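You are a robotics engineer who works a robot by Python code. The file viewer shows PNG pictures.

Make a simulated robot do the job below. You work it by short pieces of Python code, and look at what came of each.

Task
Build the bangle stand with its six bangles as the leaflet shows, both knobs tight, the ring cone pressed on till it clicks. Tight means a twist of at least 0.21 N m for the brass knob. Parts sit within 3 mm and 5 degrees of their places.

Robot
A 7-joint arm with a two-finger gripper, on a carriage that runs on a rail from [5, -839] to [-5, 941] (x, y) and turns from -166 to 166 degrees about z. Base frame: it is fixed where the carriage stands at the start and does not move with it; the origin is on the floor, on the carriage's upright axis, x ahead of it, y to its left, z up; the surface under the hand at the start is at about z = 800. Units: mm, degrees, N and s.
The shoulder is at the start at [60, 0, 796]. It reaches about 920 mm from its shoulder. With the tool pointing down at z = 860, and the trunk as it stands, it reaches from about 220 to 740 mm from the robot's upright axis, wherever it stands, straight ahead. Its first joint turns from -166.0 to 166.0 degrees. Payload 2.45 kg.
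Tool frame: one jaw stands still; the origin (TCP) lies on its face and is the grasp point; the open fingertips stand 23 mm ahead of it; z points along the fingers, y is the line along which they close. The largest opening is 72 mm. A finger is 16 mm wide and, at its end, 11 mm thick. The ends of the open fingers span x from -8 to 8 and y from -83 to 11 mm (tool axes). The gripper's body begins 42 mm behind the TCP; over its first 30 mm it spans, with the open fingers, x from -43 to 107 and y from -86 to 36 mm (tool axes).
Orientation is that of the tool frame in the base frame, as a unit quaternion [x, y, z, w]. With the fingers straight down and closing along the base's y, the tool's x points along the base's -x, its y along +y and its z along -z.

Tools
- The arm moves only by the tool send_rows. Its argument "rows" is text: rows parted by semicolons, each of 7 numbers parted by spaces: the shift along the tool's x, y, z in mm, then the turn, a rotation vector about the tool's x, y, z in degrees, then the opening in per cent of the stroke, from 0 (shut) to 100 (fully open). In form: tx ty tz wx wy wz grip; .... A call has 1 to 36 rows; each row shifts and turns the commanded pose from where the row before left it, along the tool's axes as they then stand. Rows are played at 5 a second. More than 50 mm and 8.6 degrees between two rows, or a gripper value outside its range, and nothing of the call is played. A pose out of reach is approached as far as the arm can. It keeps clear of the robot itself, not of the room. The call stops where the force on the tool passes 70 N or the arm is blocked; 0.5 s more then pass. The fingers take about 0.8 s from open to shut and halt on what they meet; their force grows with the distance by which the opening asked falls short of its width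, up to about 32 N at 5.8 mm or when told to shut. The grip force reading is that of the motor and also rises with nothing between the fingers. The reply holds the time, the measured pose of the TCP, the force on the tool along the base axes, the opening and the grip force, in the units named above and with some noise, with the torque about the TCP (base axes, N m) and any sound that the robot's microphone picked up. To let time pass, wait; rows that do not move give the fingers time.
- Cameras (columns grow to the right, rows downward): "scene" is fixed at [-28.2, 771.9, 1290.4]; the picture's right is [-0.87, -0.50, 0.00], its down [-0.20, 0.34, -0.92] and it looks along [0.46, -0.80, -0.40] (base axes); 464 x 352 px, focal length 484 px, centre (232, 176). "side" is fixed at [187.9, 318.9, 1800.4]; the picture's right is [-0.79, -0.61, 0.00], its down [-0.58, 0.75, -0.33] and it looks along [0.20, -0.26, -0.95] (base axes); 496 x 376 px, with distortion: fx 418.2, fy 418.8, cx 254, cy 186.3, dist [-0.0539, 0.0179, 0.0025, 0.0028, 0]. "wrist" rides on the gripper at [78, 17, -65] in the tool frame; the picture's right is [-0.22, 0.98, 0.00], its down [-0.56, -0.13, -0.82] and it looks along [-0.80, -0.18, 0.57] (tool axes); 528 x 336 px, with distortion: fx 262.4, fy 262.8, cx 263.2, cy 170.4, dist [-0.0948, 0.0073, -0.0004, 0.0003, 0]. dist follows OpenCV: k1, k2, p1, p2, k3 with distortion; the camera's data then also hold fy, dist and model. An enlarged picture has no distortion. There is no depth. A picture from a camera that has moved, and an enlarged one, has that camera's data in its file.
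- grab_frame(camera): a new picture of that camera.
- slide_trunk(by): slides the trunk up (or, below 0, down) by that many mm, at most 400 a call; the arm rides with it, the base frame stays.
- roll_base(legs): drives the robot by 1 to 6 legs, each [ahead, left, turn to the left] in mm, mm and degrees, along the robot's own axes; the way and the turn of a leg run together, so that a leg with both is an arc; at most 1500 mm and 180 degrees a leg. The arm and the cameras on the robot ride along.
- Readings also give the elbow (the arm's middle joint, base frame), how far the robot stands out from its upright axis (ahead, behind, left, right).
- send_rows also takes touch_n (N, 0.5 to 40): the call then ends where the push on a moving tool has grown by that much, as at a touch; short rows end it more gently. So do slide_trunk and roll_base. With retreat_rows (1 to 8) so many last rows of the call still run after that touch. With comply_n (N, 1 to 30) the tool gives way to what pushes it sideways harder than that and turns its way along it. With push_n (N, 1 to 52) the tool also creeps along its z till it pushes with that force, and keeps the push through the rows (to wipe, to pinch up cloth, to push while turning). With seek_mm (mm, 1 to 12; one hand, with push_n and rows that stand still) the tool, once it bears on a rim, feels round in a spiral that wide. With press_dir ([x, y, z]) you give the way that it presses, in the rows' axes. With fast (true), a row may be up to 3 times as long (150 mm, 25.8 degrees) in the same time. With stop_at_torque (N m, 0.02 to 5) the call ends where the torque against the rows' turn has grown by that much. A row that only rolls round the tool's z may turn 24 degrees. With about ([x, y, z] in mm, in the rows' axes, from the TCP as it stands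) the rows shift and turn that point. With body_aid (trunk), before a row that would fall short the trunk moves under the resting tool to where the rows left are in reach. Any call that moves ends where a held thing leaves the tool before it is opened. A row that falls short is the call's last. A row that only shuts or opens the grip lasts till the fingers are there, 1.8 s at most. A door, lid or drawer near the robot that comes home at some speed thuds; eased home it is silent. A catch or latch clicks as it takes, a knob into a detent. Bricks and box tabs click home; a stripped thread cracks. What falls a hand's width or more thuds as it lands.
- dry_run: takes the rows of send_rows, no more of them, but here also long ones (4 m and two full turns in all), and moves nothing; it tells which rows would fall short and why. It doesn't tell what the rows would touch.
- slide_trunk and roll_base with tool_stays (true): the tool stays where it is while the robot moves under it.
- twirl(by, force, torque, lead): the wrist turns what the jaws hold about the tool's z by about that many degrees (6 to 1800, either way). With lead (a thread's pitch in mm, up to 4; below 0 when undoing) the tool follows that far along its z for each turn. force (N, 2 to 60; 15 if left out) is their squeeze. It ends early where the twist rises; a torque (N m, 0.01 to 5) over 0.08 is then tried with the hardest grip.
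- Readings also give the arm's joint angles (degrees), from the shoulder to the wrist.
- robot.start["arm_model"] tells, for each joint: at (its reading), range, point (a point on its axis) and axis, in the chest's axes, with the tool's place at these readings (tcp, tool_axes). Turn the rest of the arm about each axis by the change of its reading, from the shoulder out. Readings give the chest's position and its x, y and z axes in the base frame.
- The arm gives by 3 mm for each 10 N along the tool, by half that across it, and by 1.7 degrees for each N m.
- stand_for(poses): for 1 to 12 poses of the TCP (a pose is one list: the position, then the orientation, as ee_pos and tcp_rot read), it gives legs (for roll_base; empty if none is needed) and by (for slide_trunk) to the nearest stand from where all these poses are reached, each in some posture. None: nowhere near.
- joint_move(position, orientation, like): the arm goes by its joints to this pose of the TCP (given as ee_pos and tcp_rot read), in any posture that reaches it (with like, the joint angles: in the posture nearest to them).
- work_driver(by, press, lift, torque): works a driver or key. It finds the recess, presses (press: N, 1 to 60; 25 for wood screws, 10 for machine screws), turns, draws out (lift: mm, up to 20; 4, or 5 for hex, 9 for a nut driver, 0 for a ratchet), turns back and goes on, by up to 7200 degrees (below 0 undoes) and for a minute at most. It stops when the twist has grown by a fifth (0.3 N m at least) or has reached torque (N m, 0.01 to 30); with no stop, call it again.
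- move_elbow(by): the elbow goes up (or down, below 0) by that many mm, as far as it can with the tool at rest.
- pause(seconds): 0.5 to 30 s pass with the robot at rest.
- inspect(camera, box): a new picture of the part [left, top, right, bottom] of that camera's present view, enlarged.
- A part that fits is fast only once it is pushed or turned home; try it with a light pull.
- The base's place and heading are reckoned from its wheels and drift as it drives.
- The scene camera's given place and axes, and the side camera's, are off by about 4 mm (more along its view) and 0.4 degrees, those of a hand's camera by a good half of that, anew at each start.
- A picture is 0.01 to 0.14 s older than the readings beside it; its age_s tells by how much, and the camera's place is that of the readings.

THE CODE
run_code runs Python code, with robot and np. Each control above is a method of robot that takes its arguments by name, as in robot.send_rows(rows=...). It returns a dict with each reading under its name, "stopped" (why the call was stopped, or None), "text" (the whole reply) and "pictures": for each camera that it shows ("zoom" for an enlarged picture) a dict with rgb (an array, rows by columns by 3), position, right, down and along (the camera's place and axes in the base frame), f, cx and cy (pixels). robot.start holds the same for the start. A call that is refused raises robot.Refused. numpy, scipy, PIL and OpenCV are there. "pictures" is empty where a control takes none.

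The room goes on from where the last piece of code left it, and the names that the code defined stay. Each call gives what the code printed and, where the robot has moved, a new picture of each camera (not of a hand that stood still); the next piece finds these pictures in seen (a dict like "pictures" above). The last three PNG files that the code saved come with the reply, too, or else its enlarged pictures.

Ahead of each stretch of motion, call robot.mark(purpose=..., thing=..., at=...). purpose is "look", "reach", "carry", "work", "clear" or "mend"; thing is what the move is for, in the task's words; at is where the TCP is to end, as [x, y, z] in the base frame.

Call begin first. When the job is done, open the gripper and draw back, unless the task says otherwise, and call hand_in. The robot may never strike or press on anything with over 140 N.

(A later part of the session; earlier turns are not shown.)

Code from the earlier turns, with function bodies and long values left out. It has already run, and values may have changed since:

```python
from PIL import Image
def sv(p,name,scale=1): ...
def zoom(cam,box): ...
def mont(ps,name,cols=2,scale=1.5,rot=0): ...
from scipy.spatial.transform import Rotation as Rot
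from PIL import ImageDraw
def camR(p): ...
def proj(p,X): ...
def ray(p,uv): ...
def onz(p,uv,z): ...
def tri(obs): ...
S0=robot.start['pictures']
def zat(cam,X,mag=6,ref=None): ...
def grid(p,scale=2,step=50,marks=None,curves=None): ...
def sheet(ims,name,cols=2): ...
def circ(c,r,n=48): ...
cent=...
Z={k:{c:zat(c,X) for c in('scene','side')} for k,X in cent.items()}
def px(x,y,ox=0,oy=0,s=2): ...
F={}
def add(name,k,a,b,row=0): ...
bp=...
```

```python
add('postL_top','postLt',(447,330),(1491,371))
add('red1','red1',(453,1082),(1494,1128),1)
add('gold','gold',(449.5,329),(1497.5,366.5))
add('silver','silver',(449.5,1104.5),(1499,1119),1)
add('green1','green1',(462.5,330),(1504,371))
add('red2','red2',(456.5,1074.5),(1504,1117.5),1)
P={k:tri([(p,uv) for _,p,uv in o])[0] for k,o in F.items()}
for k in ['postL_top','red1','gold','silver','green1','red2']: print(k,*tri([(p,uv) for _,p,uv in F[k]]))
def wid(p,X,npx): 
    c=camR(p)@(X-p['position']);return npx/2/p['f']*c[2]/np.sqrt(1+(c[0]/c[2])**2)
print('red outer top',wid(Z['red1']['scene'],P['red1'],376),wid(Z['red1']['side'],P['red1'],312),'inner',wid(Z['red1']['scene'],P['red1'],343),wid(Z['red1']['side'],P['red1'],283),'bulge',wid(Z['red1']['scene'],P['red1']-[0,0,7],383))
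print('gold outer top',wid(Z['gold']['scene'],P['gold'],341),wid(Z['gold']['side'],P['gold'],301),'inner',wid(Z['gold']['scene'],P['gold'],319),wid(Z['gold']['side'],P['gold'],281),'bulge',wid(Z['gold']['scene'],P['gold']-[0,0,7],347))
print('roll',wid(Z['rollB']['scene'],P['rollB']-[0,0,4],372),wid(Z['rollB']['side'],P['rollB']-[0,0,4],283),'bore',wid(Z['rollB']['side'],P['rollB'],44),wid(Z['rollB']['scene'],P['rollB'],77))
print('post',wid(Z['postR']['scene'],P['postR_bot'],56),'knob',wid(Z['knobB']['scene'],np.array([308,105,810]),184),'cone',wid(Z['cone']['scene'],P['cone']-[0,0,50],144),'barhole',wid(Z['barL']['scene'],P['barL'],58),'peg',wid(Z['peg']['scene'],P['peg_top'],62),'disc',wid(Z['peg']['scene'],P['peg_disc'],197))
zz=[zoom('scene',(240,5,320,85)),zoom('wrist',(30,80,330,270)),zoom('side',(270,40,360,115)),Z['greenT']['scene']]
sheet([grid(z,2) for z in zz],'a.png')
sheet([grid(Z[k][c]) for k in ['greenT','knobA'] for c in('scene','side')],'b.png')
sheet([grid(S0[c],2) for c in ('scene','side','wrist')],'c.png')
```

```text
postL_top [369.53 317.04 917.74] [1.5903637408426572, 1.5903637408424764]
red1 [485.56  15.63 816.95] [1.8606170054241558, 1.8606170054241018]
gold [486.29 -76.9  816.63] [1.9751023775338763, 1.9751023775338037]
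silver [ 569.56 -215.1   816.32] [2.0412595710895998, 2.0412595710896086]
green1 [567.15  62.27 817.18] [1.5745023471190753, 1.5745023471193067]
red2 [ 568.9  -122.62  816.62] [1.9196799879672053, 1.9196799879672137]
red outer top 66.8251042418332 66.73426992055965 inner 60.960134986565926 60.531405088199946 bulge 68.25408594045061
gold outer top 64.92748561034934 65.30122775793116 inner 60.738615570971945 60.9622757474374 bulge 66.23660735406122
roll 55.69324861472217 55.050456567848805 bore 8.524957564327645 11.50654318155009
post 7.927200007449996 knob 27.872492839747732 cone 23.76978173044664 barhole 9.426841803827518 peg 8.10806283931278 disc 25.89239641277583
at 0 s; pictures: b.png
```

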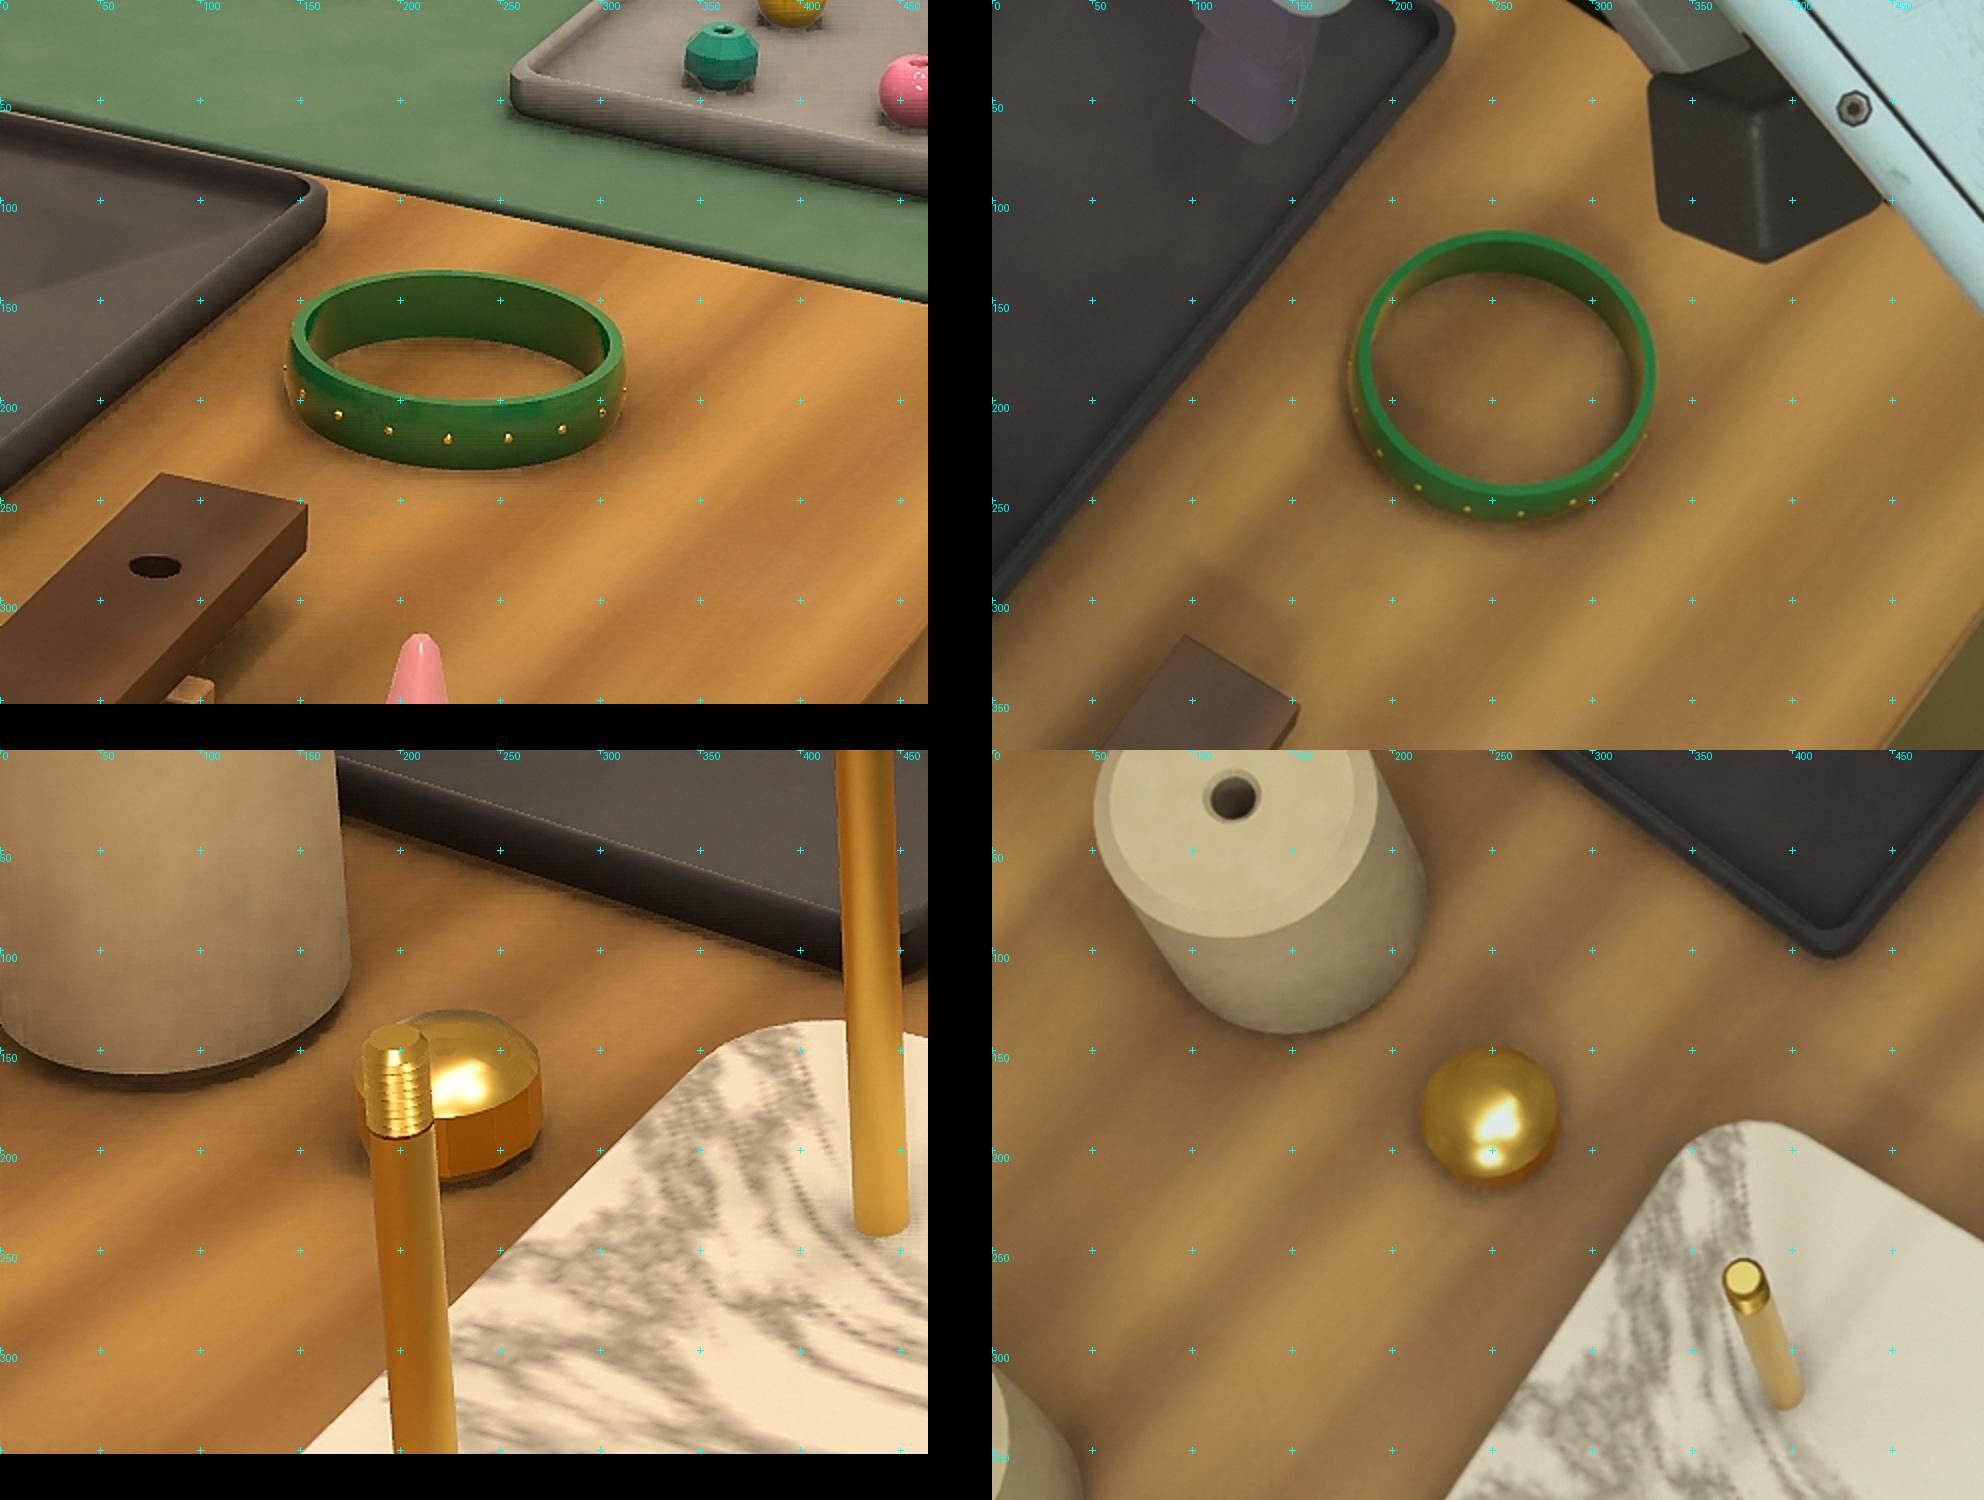

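View /workdir/runs/start0/a.png

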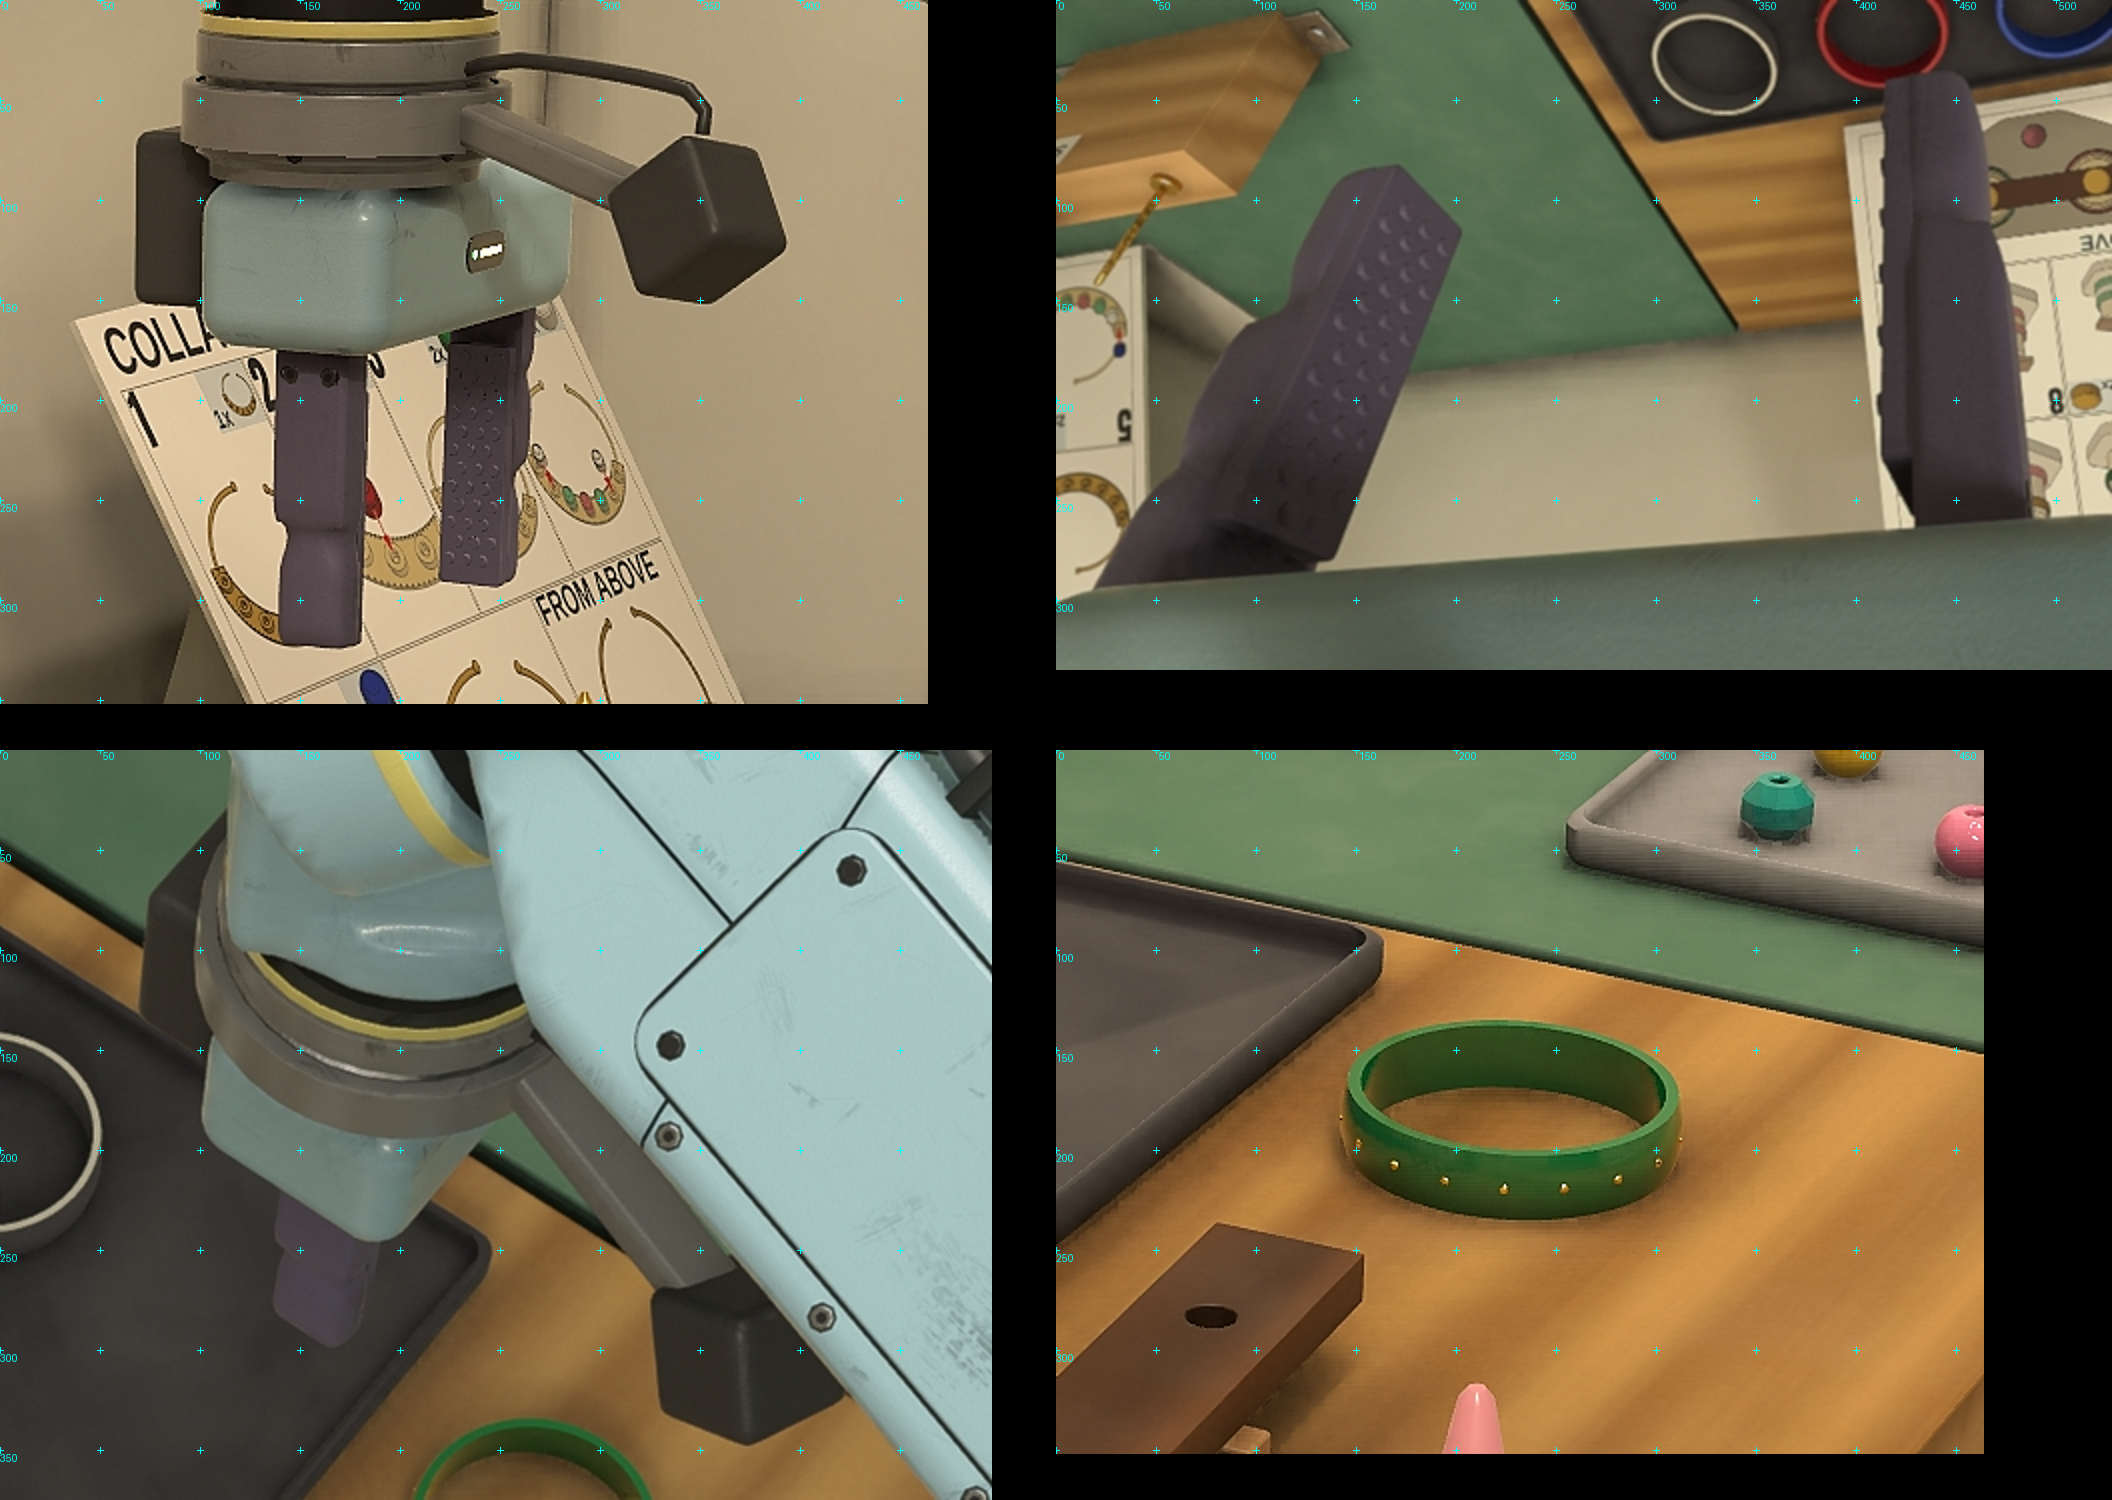

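View /workdir/runs/start0/c.png

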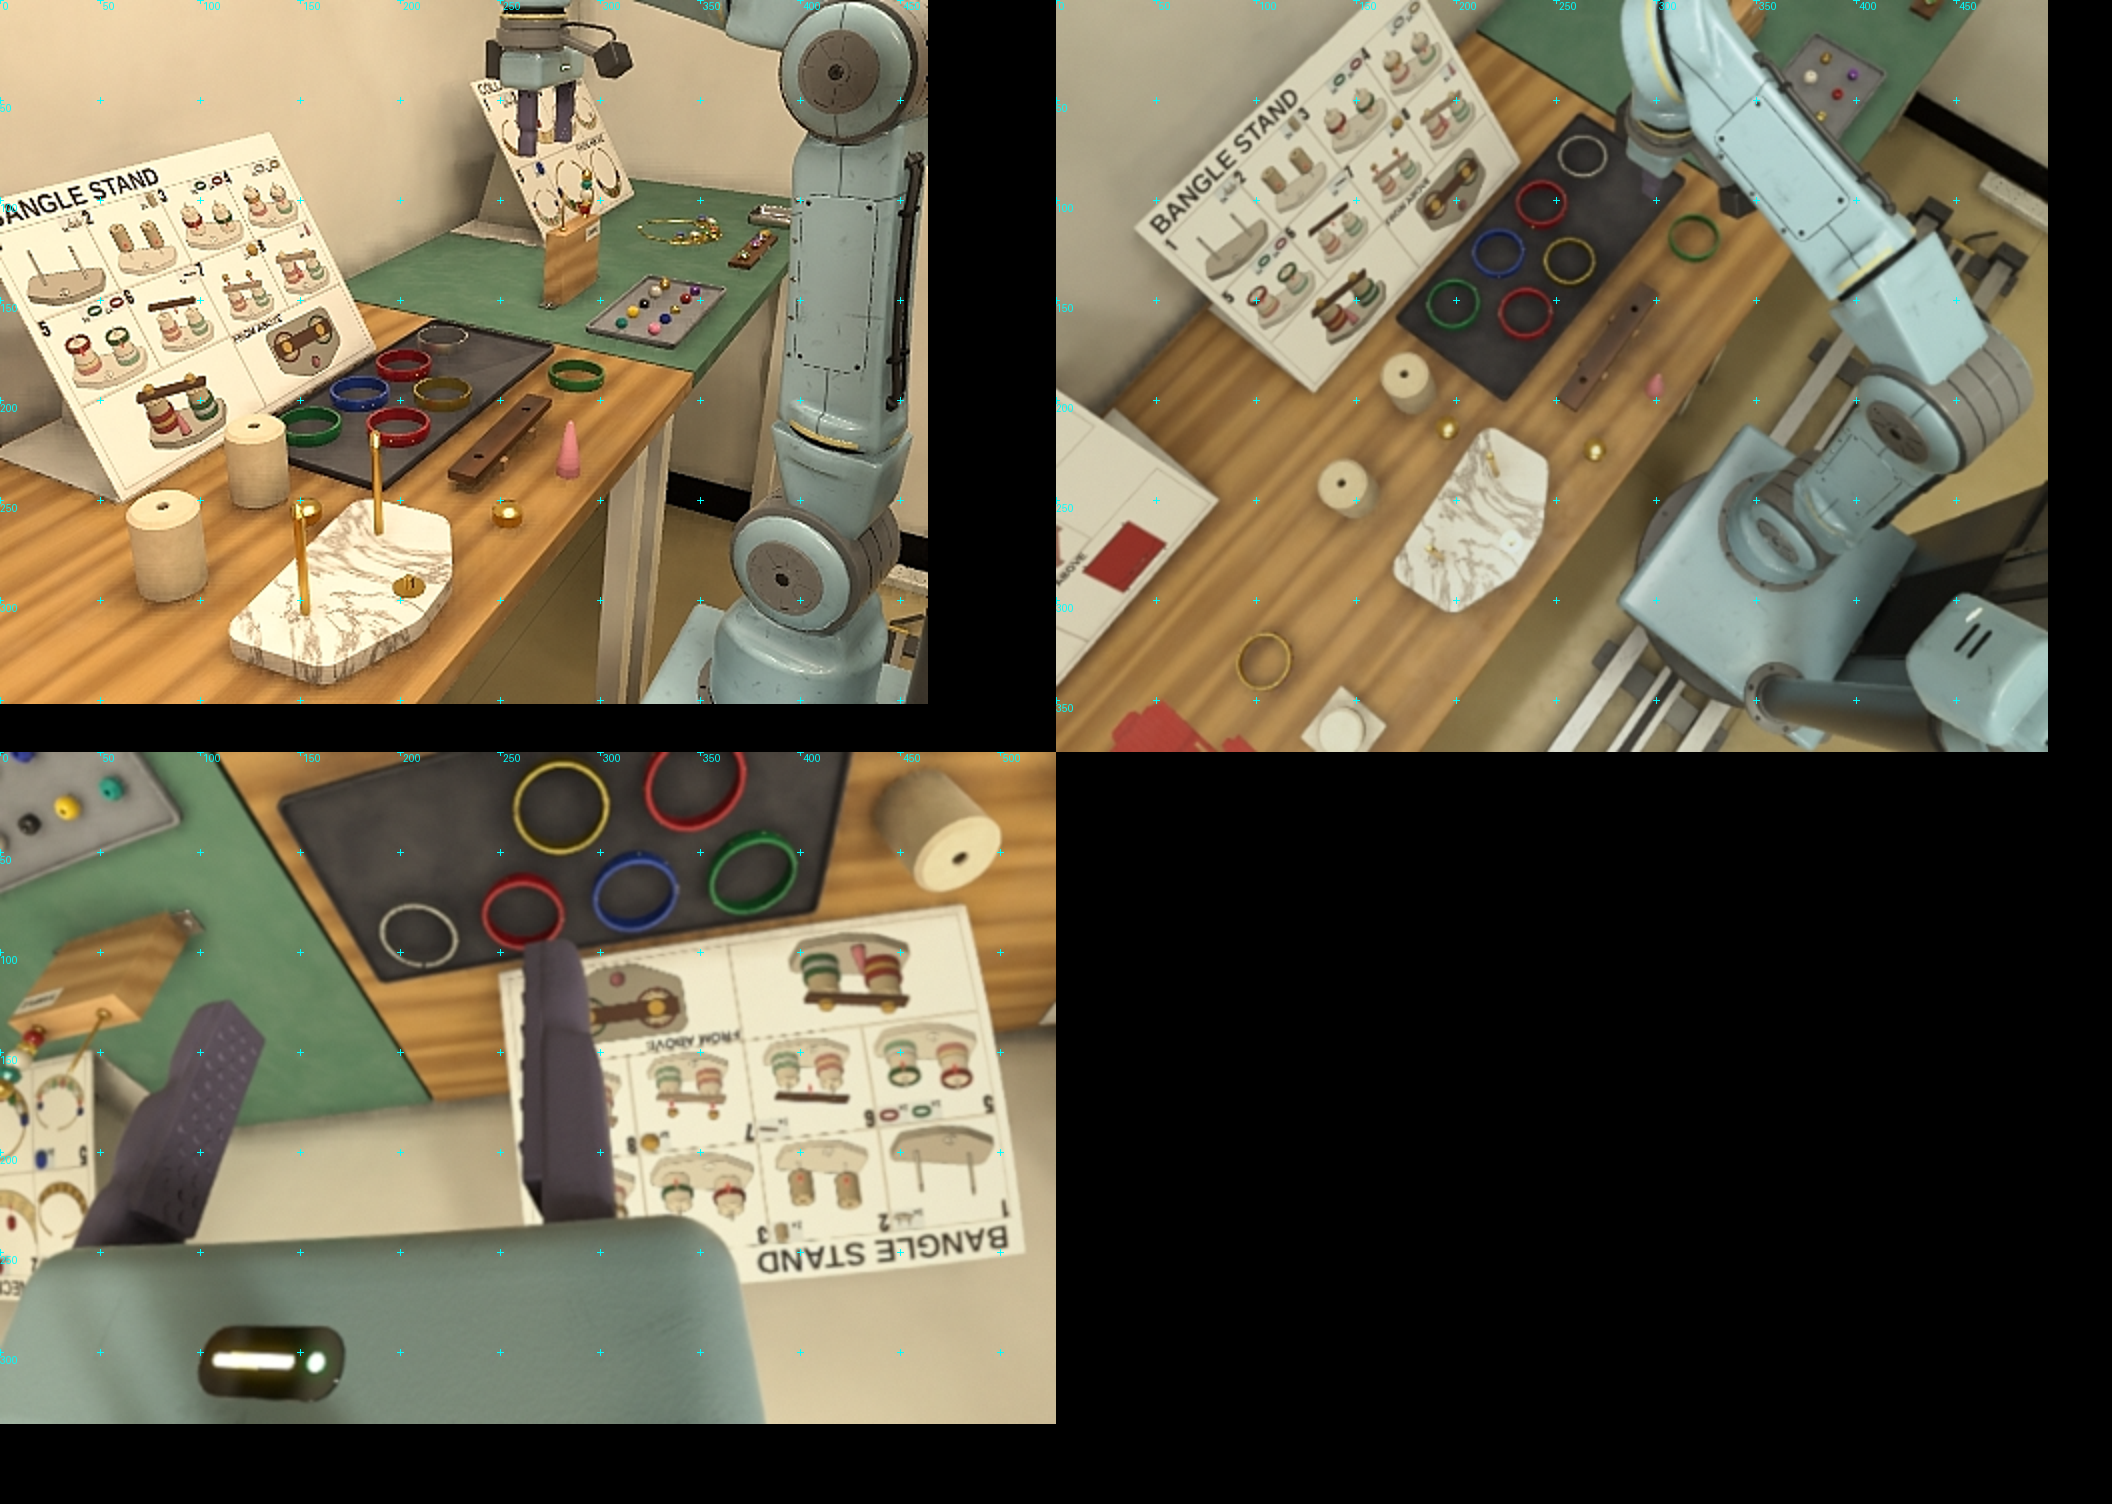

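```python
from scipy.ndimage import map_coordinates, gaussian_filter
from scipy.optimize import minimize
def samp(I,uv): return map_coordinates(I,[uv[:,1],uv[:,0]],order=1,mode='nearest')
def fitring(p,c,rin,rout,srch=8,step=1.0,chan=None):
    rgb=np.asarray(p['rgb'],float);I=np.log(gaussian_filter(rgb.mean(2),0.7)+15)
    def sc(q,d):
        cc=[q[0],q[1],c[2]];s=q[2] if len(q)>2 else 0
        a=samp(I,proj(p,circ(cc,rin+s+d,120)))-samp(I,proj(p,circ(cc,rin+s-d,120)))
        b=samp(I,proj(p,circ(cc,rout+s-d,120)))-samp(I,proj(p,circ(cc,rout+s+d,120)))
        return -(np.tanh(a*1.5).mean()+np.tanh(b*1.5).mean())
    g=np.arange(-srch,srch+.01,step)
    best=min(((sc([c[0]+a,c[1]+b],1.1),a,b) for a in g for b in g))
    q=np.array([c[0]+best[1],c[1]+best[2],0.])
    for d in (0.9,0.5):
        o=minimize(sc,q,args=(d,),method='Nelder-Mead',options=dict(initial_simplex=q+np.r_[np.zeros((1,3)),np.eye(3)*.4],xatol=.01,fatol=1e-5));q=o.x
    return np.array([q[0],q[1],c[2]]),q[2],-o.fun
add('greenT','greenT',(458,338),(1506,363));P['greenT']=tri([(p,uv) for _,p,uv in F['greenT']])[0]
P['blue']=np.array([568,-30,817.])
RR={k:(30.4,33.4) for k in ['red1','red2','green1','greenT','blue']};RR.update(gold=(30.4,32.5),silver=(30.4,32.5))
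for i in range(4):
    g=robot.grab_frame(camera='wrist');print({k:v for k,v in g.items() if k not in('pictures',)},g['pictures']['wrist']['position'],g['pictures']['wrist']['along'].tolist())
W0={}
for k in RR:
    F[k]=[]
    for c in ('scene','side','wrist'):
        if c=='wrist':
            if k in('greenT','red1'): continue
            W0[k]=p=zat('wrist',P[k],4,S0['wrist'])
        else: p=Z[k][c]
        X,ds,s=fitring(p,P[k],*RR[k]);print(k,c,X,round(ds,2),round(s,2))
        F[k].append((c if c!='wrist' else 'w0',p,proj(p,X)[0]))
W0['rollB']=zat('wrist',P['rollB'],4,S0['wrist'])
W0['f1']=zoom('wrist',(230,80,330,144));W0['f2']=zoom('wrist',(70,110,170,174));W0['led']=zoom('wrist',(90,272,190,336))
sheet([grid(W0[k],1.8) for k in ['rollB','f1','f2','led']],'d.png')
```

```text
{'stopped': None, 'text': 'taken', 'taken': ''} [ 305.5  -59.8 1182.4] [0.7993, -0.179, -0.5736]
{'stopped': None, 'text': 'taken', 'taken': ''} [ 305.5  -59.8 1182.4] [0.7993, -0.179, -0.5736]
{'stopped': None, 'text': 'taken', 'taken': ''} [ 305.5  -59.8 1182.4] [0.7993, -0.179, -0.5736]
{'stopped': None, 'text': 'taken', 'taken': ''} [ 305.5  -59.8 1182.4] [0.7993, -0.179, -0.5736]
red1 scene [488.1   15.41 816.95] -0.12 1.01
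red1 side [484.37  14.52 816.95] -0.07 1.11
red2 scene [ 571.38 -122.57  816.62] -0.13 1.28
red2 side [ 567.55 -123.7   816.62] -0.05 1.24
red2 wrist [ 567.44 -121.74  816.62] -0.09 1.11
green1 scene [569.96  62.22 817.18] -0.11 1.1
green1 side [566.22  61.32 817.18] -0.07 1.26
green1 wrist [567.39  62.88 817.18] -0.03 1.25
greenT scene [ 380.88 -209.16  812.29] -0.02 0.56
greenT side [ 375.45 -213.08  812.29] -0.5 0.09
blue scene [570.54 -29.97 817.  ] -0.1 1.28
blue side [566.85 -31.18 817.  ] -0.08 1.22
blue wrist [567.38 -29.47 817.  ] -0.06 1.24
gold scene [488.82 -77.05 816.63] -0.01 1.34
gold side [484.97 -78.02 816.63] 0.05 1.64
gold wrist [485.26 -75.67 816.63] 0.05 1.65
silver scene [ 572.1  -215.09  816.32] -0.0 1.36
silver side [ 568.15 -216.2   816.32] 0.08 1.68
silver wrist [ 567.56 -214.02  816.32] 0.0 1.59
at 0 s; pictures: d.png
```

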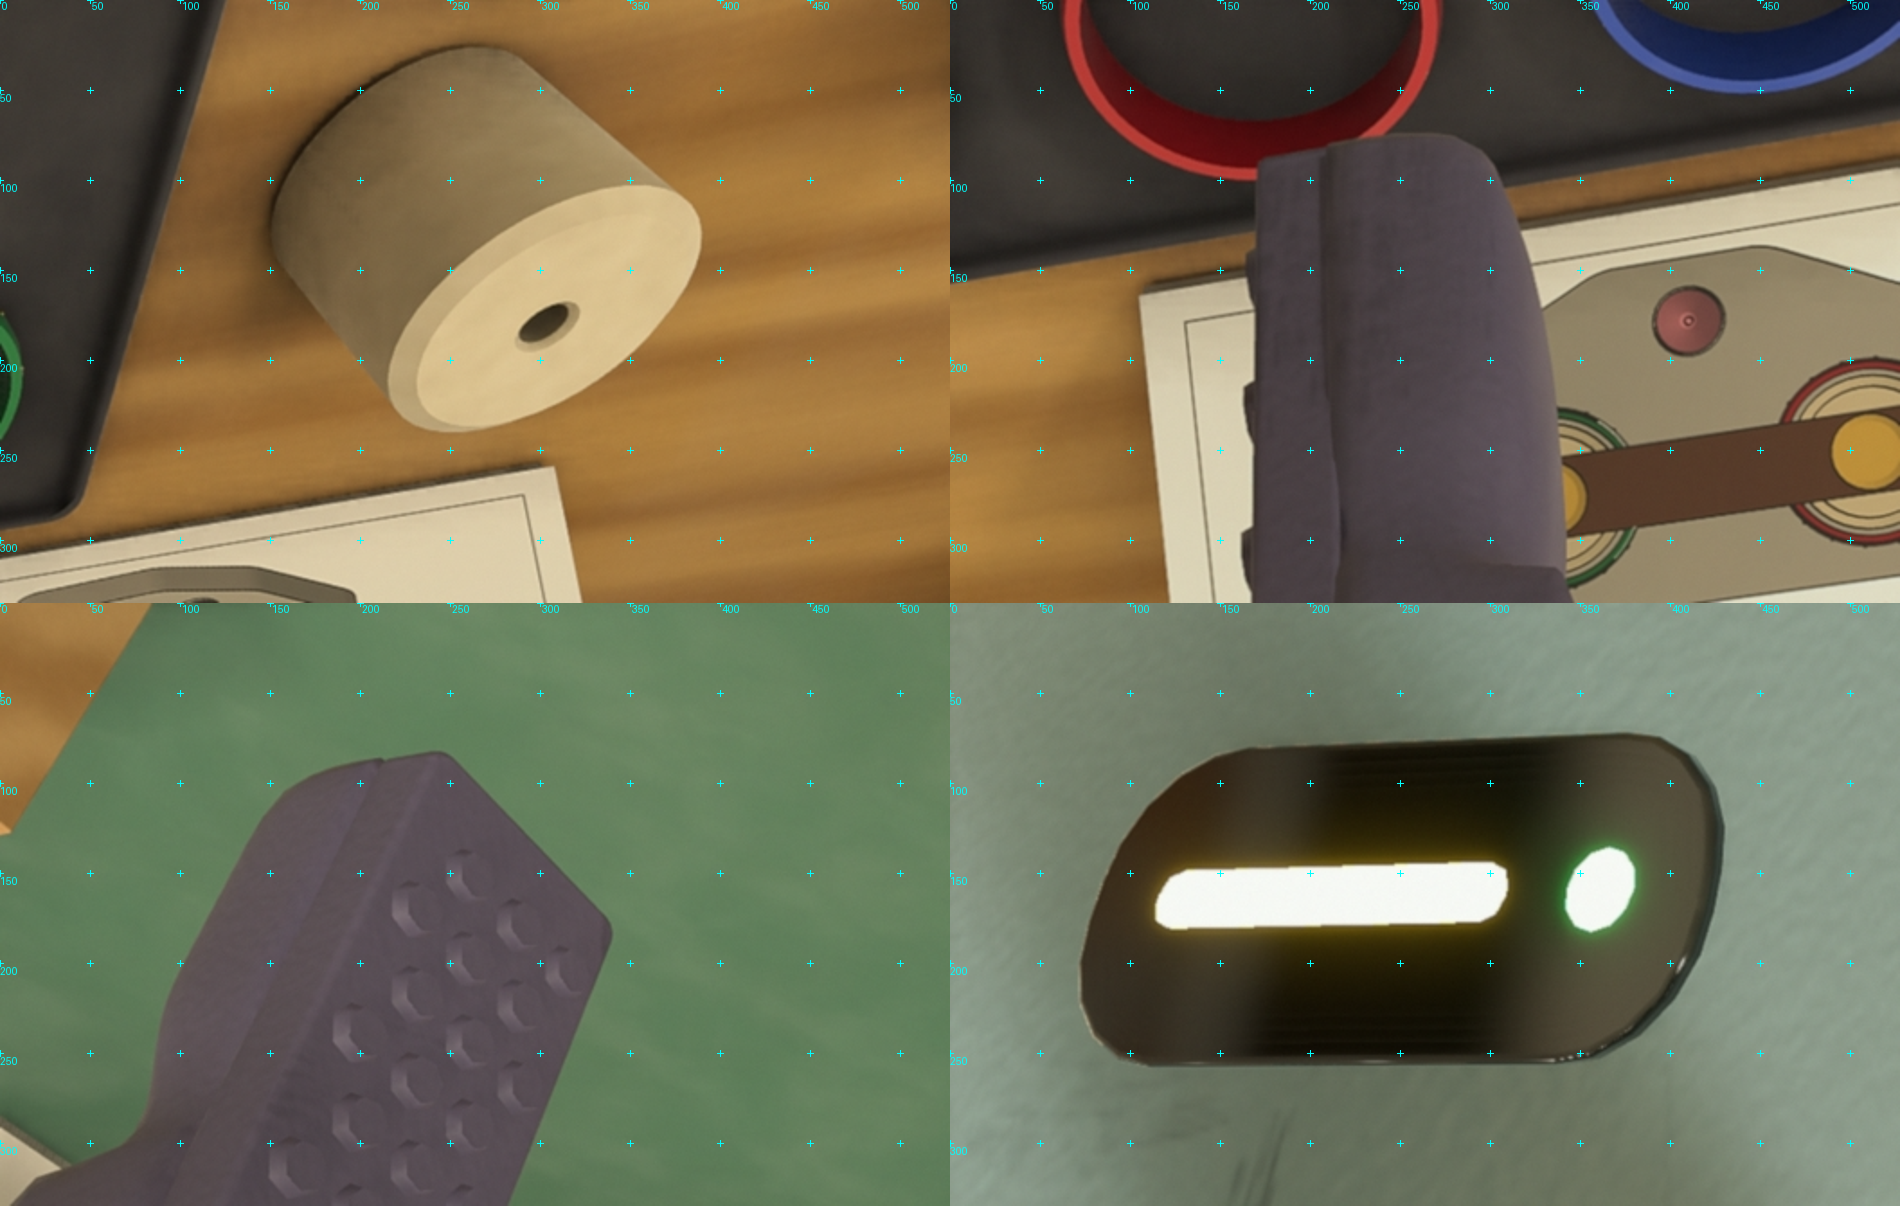

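```python
st=robot.start
def Rof(r): return Rot.from_quat(r['tcp_rot']).as_matrix()
def t2w(r,X): return np.asarray(r['ee_pos'])+np.asarray(X,float)@Rof(r).T
print(st['ee_pos'],st['tcp_rot'],type(st['tcp_rot']))
for X in [(8,0,23),(-8,0,23),(8,11,23)]: print(X,proj(W0['f1'],t2w(st,X))[0]*1.8+[950,0])
for X in [(8,-72,23),(-8,-72,23)]: print(X,proj(W0['f2'],t2w(st,X))[0]*1.8+[0,603])
for d in ([1.9,0,.7],):
  for k,X,o in [('f1',(8,0,23),[950,0]),('f2',(8,-72,23),[0,603]),('f2',(-8,-72,23),[0,603])]:
    q=dict(W0[k]);q['position']=q['position']+d;print(proj(q,t2w(st,X))[0]*1.8+o)
for n,a,b in [('BL',(60,250),(129,195)),('BR',(187,174),(232,80)),('TR',(135,66),None)]:
    o=[(S0['scene'],a)]+([(S0['side'],b)] if b else [])
    if b: print(n,tri(o))
print('TL',tri([(S0['side'],(39,114)),(S0['wrist'],(512,250))]))
box=lambda xs,ys,zs:np.array([(x,y,z) for x in xs for y in ys for z in zs])
m=list(t2w(st,box((-8,8),(0,11,-72),(23,))))
sheet([grid(zz[0],2,marks=m+list(t2w(st,box((-43,20),(-86,36),(-42,))))),grid(zz[2],2,marks=m)],'d.png')
```

```text
[385.4, -76.8, 1118.1] [0.0, 1.0, 0.0, 0.0] <class 'list'>
(8, 0, 23) [1248.58  209.06]
(-8, 0, 23) [1318.66  450.5 ]
(8, 11, 23) [1487.05  167.23]
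(8, -72, 23) [466.75 794.79]
(-8, -72, 23) [644.89 976.35]
[1239.28  166.43]
[447.43 761.49]
[628.88 947.7 ]
BL (array([635.86, 258.14, 804.39]), [2.688523372634304, 2.6885233726343185])
BR (array([ 640.53, -163.49,  802.42]), [2.7854653459304184, 2.7854653459306196])
TL (array([ 782.65,  259.41, 1065.57]), [1.0138321313217284, 1.0138321313218124])
at 0 s; pictures: d.png
```

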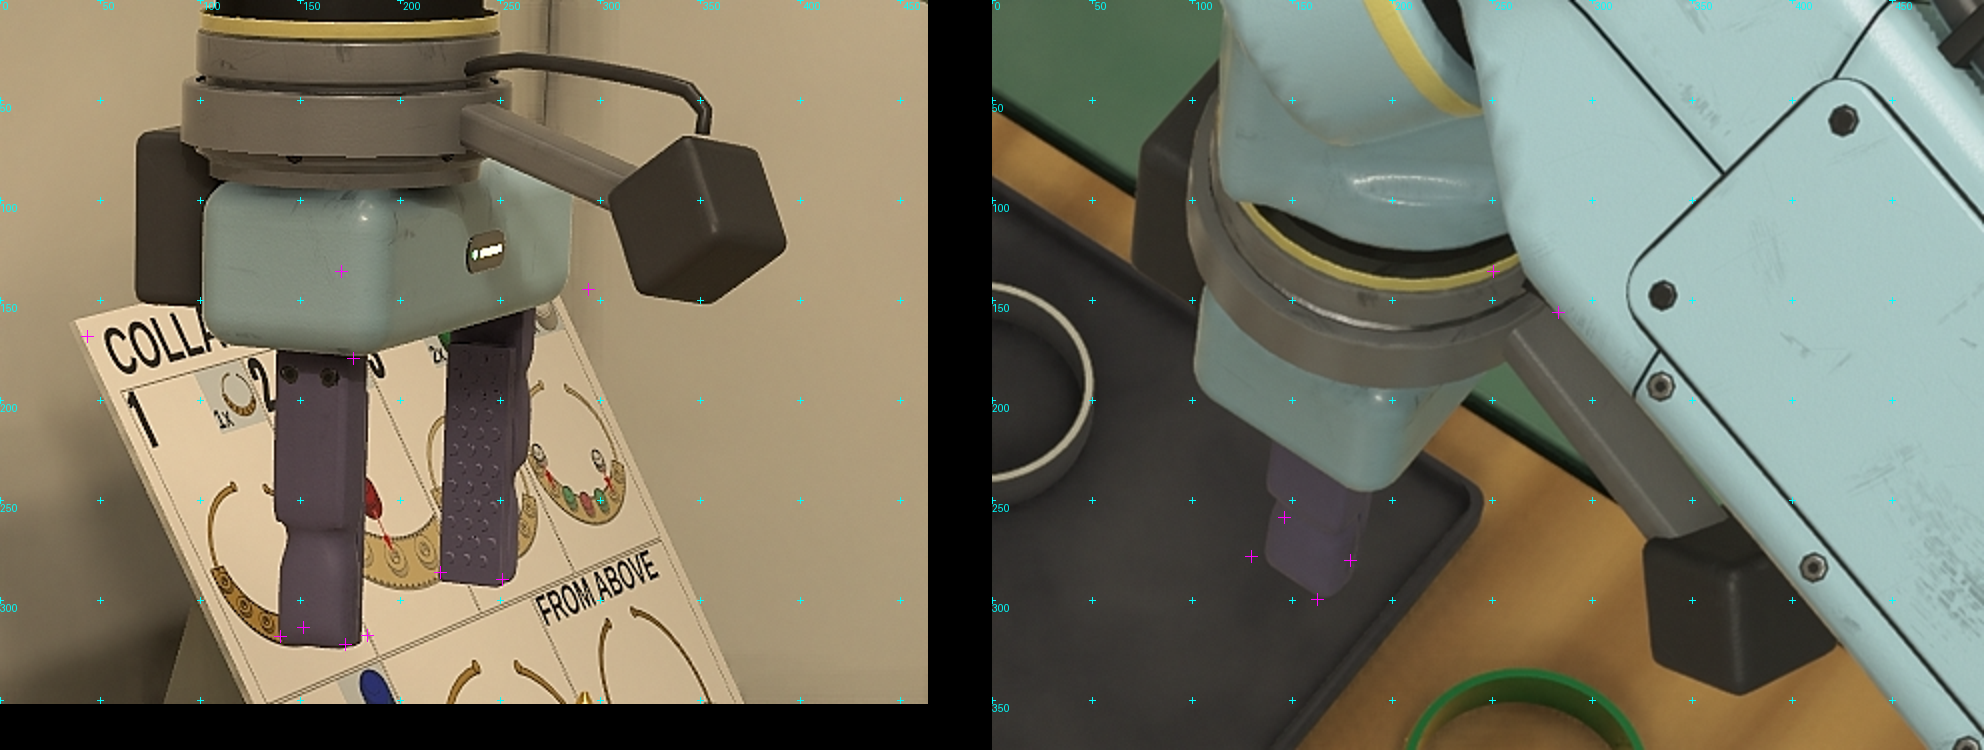

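```python
from scipy.spatial.transform import Slerp
R0=Rot.from_quat([0,1,0,0])
def RZ(a): return Rot.from_euler('z',a,degrees=True)*R0
cmd={'p':np.array(st['ee_pos'],float),'R':R0,'g':100}
last=st;LOG=[]
def plan(wps,R=None,g=None,v=36,rad=25,p0=None,Rs=None,rspan=(0,1),gat=0.0,acc=12):
    p0=cmd['p'] if p0 is None else p0;Rs=cmd['R'] if Rs is None else Rs
    R=Rs if R is None else R;g=cmd['g'] if g is None else g
    W=[np.array(p0,float)]+[np.array(w,float) for w in wps];pts=[W[0]]
    for i in range(1,len(W)-1):
        a,b,c=W[i-1],W[i],W[i+1];la=np.linalg.norm(b-a);lc=np.linalg.norm(c-b)
        r=rad[i-1] if np.ndim(rad) else rad
        A=b+(a-b)/la*min(r,la*.49);C=b+(c-b)/lc*min(r,lc*.49)
        pts+=[(1-t)**2*A+2*t*(1-t)*b+t*t*C for t in np.linspace(0,1,15)]
    pts=np.array(pts+[W[-1]]);s=np.r_[0,np.cumsum(np.linalg.norm(np.diff(pts,axis=0),axis=1)+1e-9)];L=s[-1]
    ang=np.degrees((Rs.inv()*R).magnitude());sl=Slerp([0,1],Rot.concatenate([Rs,R]))
    for n in range(1,80):
        w=np.array([min(v,acc*(i+1),acc*(n-i)) for i in range(n)],float)
        u=np.r_[0,np.cumsum(w)]/w.sum();ur=np.clip((u-rspan[0])/(rspan[1]-rspan[0]),0,1)
        if w.sum()>=L and np.diff(ur).max()*ang<=8.3: break
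    Pp=np.c_[[np.interp(u*L,s,pts[:,k]) for k in range(3)]].T;Rr=sl(ur);rows=[]
    for i in range(n):
        rows.append(list(Rr[i].inv().apply(Pp[i+1]-Pp[i]))+list((Rr[i].inv()*Rr[i+1]).as_rotvec(degrees=True))+[g if u[i+1]>=gat else cmd['g']])
    return rows,W[-1],R,g
def txt(rows): return '; '.join(' '.join('%.3f'%x for x in r) for r in rows)
def note(r,quiet=False):
    global last
    last=r;LOG.append((dict(cmd),{k:v for k,v in r.items() if k!='pictures'}))
    if not quiet:
        skip=('elbow','trunk travel','robot x','stands out','chest')
        print(' | '.join(l for l in r['text'].split('\n') if not l.startswith(skip)));print('  meas-cmd',np.array(r['ee_pos'])-cmd['p'],(Rot.from_quat(r['tcp_rot'])*cmd['R'].inv()).as_rotvec(degrees=True),'stopped',r['stopped'])
    return r
def go(wps,R=None,g=None,hold=0,kw={},**k):
    rows,p,R,g=plan(wps,R,g,**k);rows+=[[0]*6+[g]]*hold
    r=robot.send_rows(rows=txt(rows),**kw);cmd.update(p=p,R=R,g=g);note(r)
    if r['stopped']: cmd['p']=np.array(r['ee_pos'],float)
    return r
def grip(g,n=1):
    r=robot.send_rows(rows=txt([[0]*6+[g]]*n));cmd['g']=g;return note(r)
tgt=[531.5,182+32,915]
wp=[[531.5,214,965],tgt]
rows=plan(wp,rad=60)[0];print(len(rows));print(robot.dry_run(rows=txt(rows))['text'])
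robot.mark(purpose='reach',thing='first roll',at=[531.5,210,866])
r=go(wp,rad=60,hold=1)
print(r['text']);print(r['pictures'].keys())
```

```text
14
every row is in reach
t: 3.2 | ee_pos: [532.5, 215.8, 912.5] | tcp_rot: [0.0, 1.0, 0.0, 0.0] | contact_force: [-0.5, 0.3, 0.8] | torque: [-0.02, -0.01, -0.03] | gripper_width: 72.0 | gripper_force: 0.0 | joint angles: [-13.8, 24.1, 15.7, 83.6, -32.0, 87.0, 4.7] | joints allow a turn about the tool's z of: [270.0, -190.0]
  meas-cmd [ 1.   1.8 -2.5] [0. 0. 0.] stopped None
t: 3.2
ee_pos: [532.5, 215.8, 912.5]
tcp_rot: [0.0, 1.0, 0.0, 0.0]
contact_force: [-0.5, 0.3, 0.8]
torque: [-0.02, -0.01, -0.03]
gripper_width: 72.0
gripper_force: 0.0
joint angles: [-13.8, 24.1, 15.7, 83.6, -32.0, 87.0, 4.7]
elbow: [250.7, 58.4, 1150.2]
joints allow a turn about the tool's z of: [270.0, -190.0]
trunk travel left (down, up): [-279.0, 311.0]
robot x, y, heading: [-0.4, -3.3, -0.1]
stands out: [578.0, 228.0, 1152.0, 1050.0]
chest position: [1.0, -0.3, 796.0]
chest axes: [[1.0, 0.0, -0.0001], [0.0, 1.0, 0.0], [0.0001, 0.0, 1.0]]
dict_keys([])
at 3 s; pictures: scene, wrist, side
```

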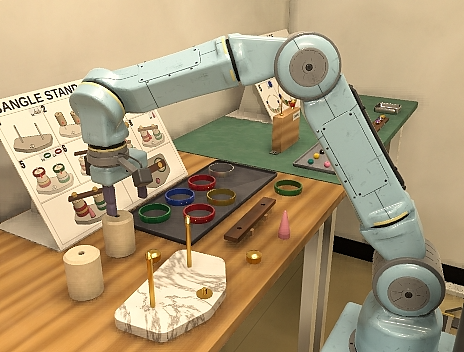

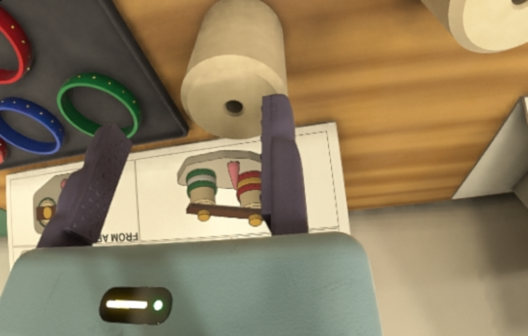

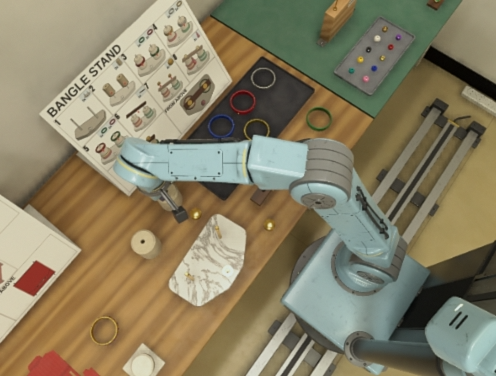

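```python
r1=last;S1=dict(seen)
w=S1['wrist'];print(w['position']-r1['ee_pos'],camR(w).tolist());print(camR(S0['wrist']).tolist())
W1={k:zat('wrist',P[k],m,w) for k,m in [('rollB',3.2),('green1',4),('blue',4),('rollA',4)]}
G1={c:zat(c,t2w(r1,(0,-30,-10)),5) for c in ('scene','side')}
m=list(t2w(r1,box((-8,8),(0,11,-72),(23,))))
sheet([grid(W1['rollB'],1.8,marks=[P['rollB']],curves=[circ(P['rollB']-[0,0,4],27.75)]),grid(W1['green1'],1.8,curves=[circ(P['green1'],33.4)]),grid(G1['scene'],1.8,marks=m),grid(G1['side'],1.8,marks=m)],'d.png')
for k in ('green1','blue'): print(k,fitring(W1[k],P[k],*RR[k]))
```

```text
[-80.4  16.7  65.3] [[0.2181, 0.9759, -0.0001], [0.5609, -0.1252, 0.8184], [0.7987, -0.1785, -0.5747]]
[[0.2177, 0.976, -0.0013], [0.56, -0.1238, 0.8191], [0.7993, -0.179, -0.5736]]
green1 (array([564.99,  63.69, 817.18]), np.float64(-0.38894883099699523), np.float64(1.0617574050585619))
blue (array([564.78, -27.44, 817.  ]), np.float64(-0.46414577163368287), np.float64(0.8851549574064849))
at 3 s; pictures: d.png
```

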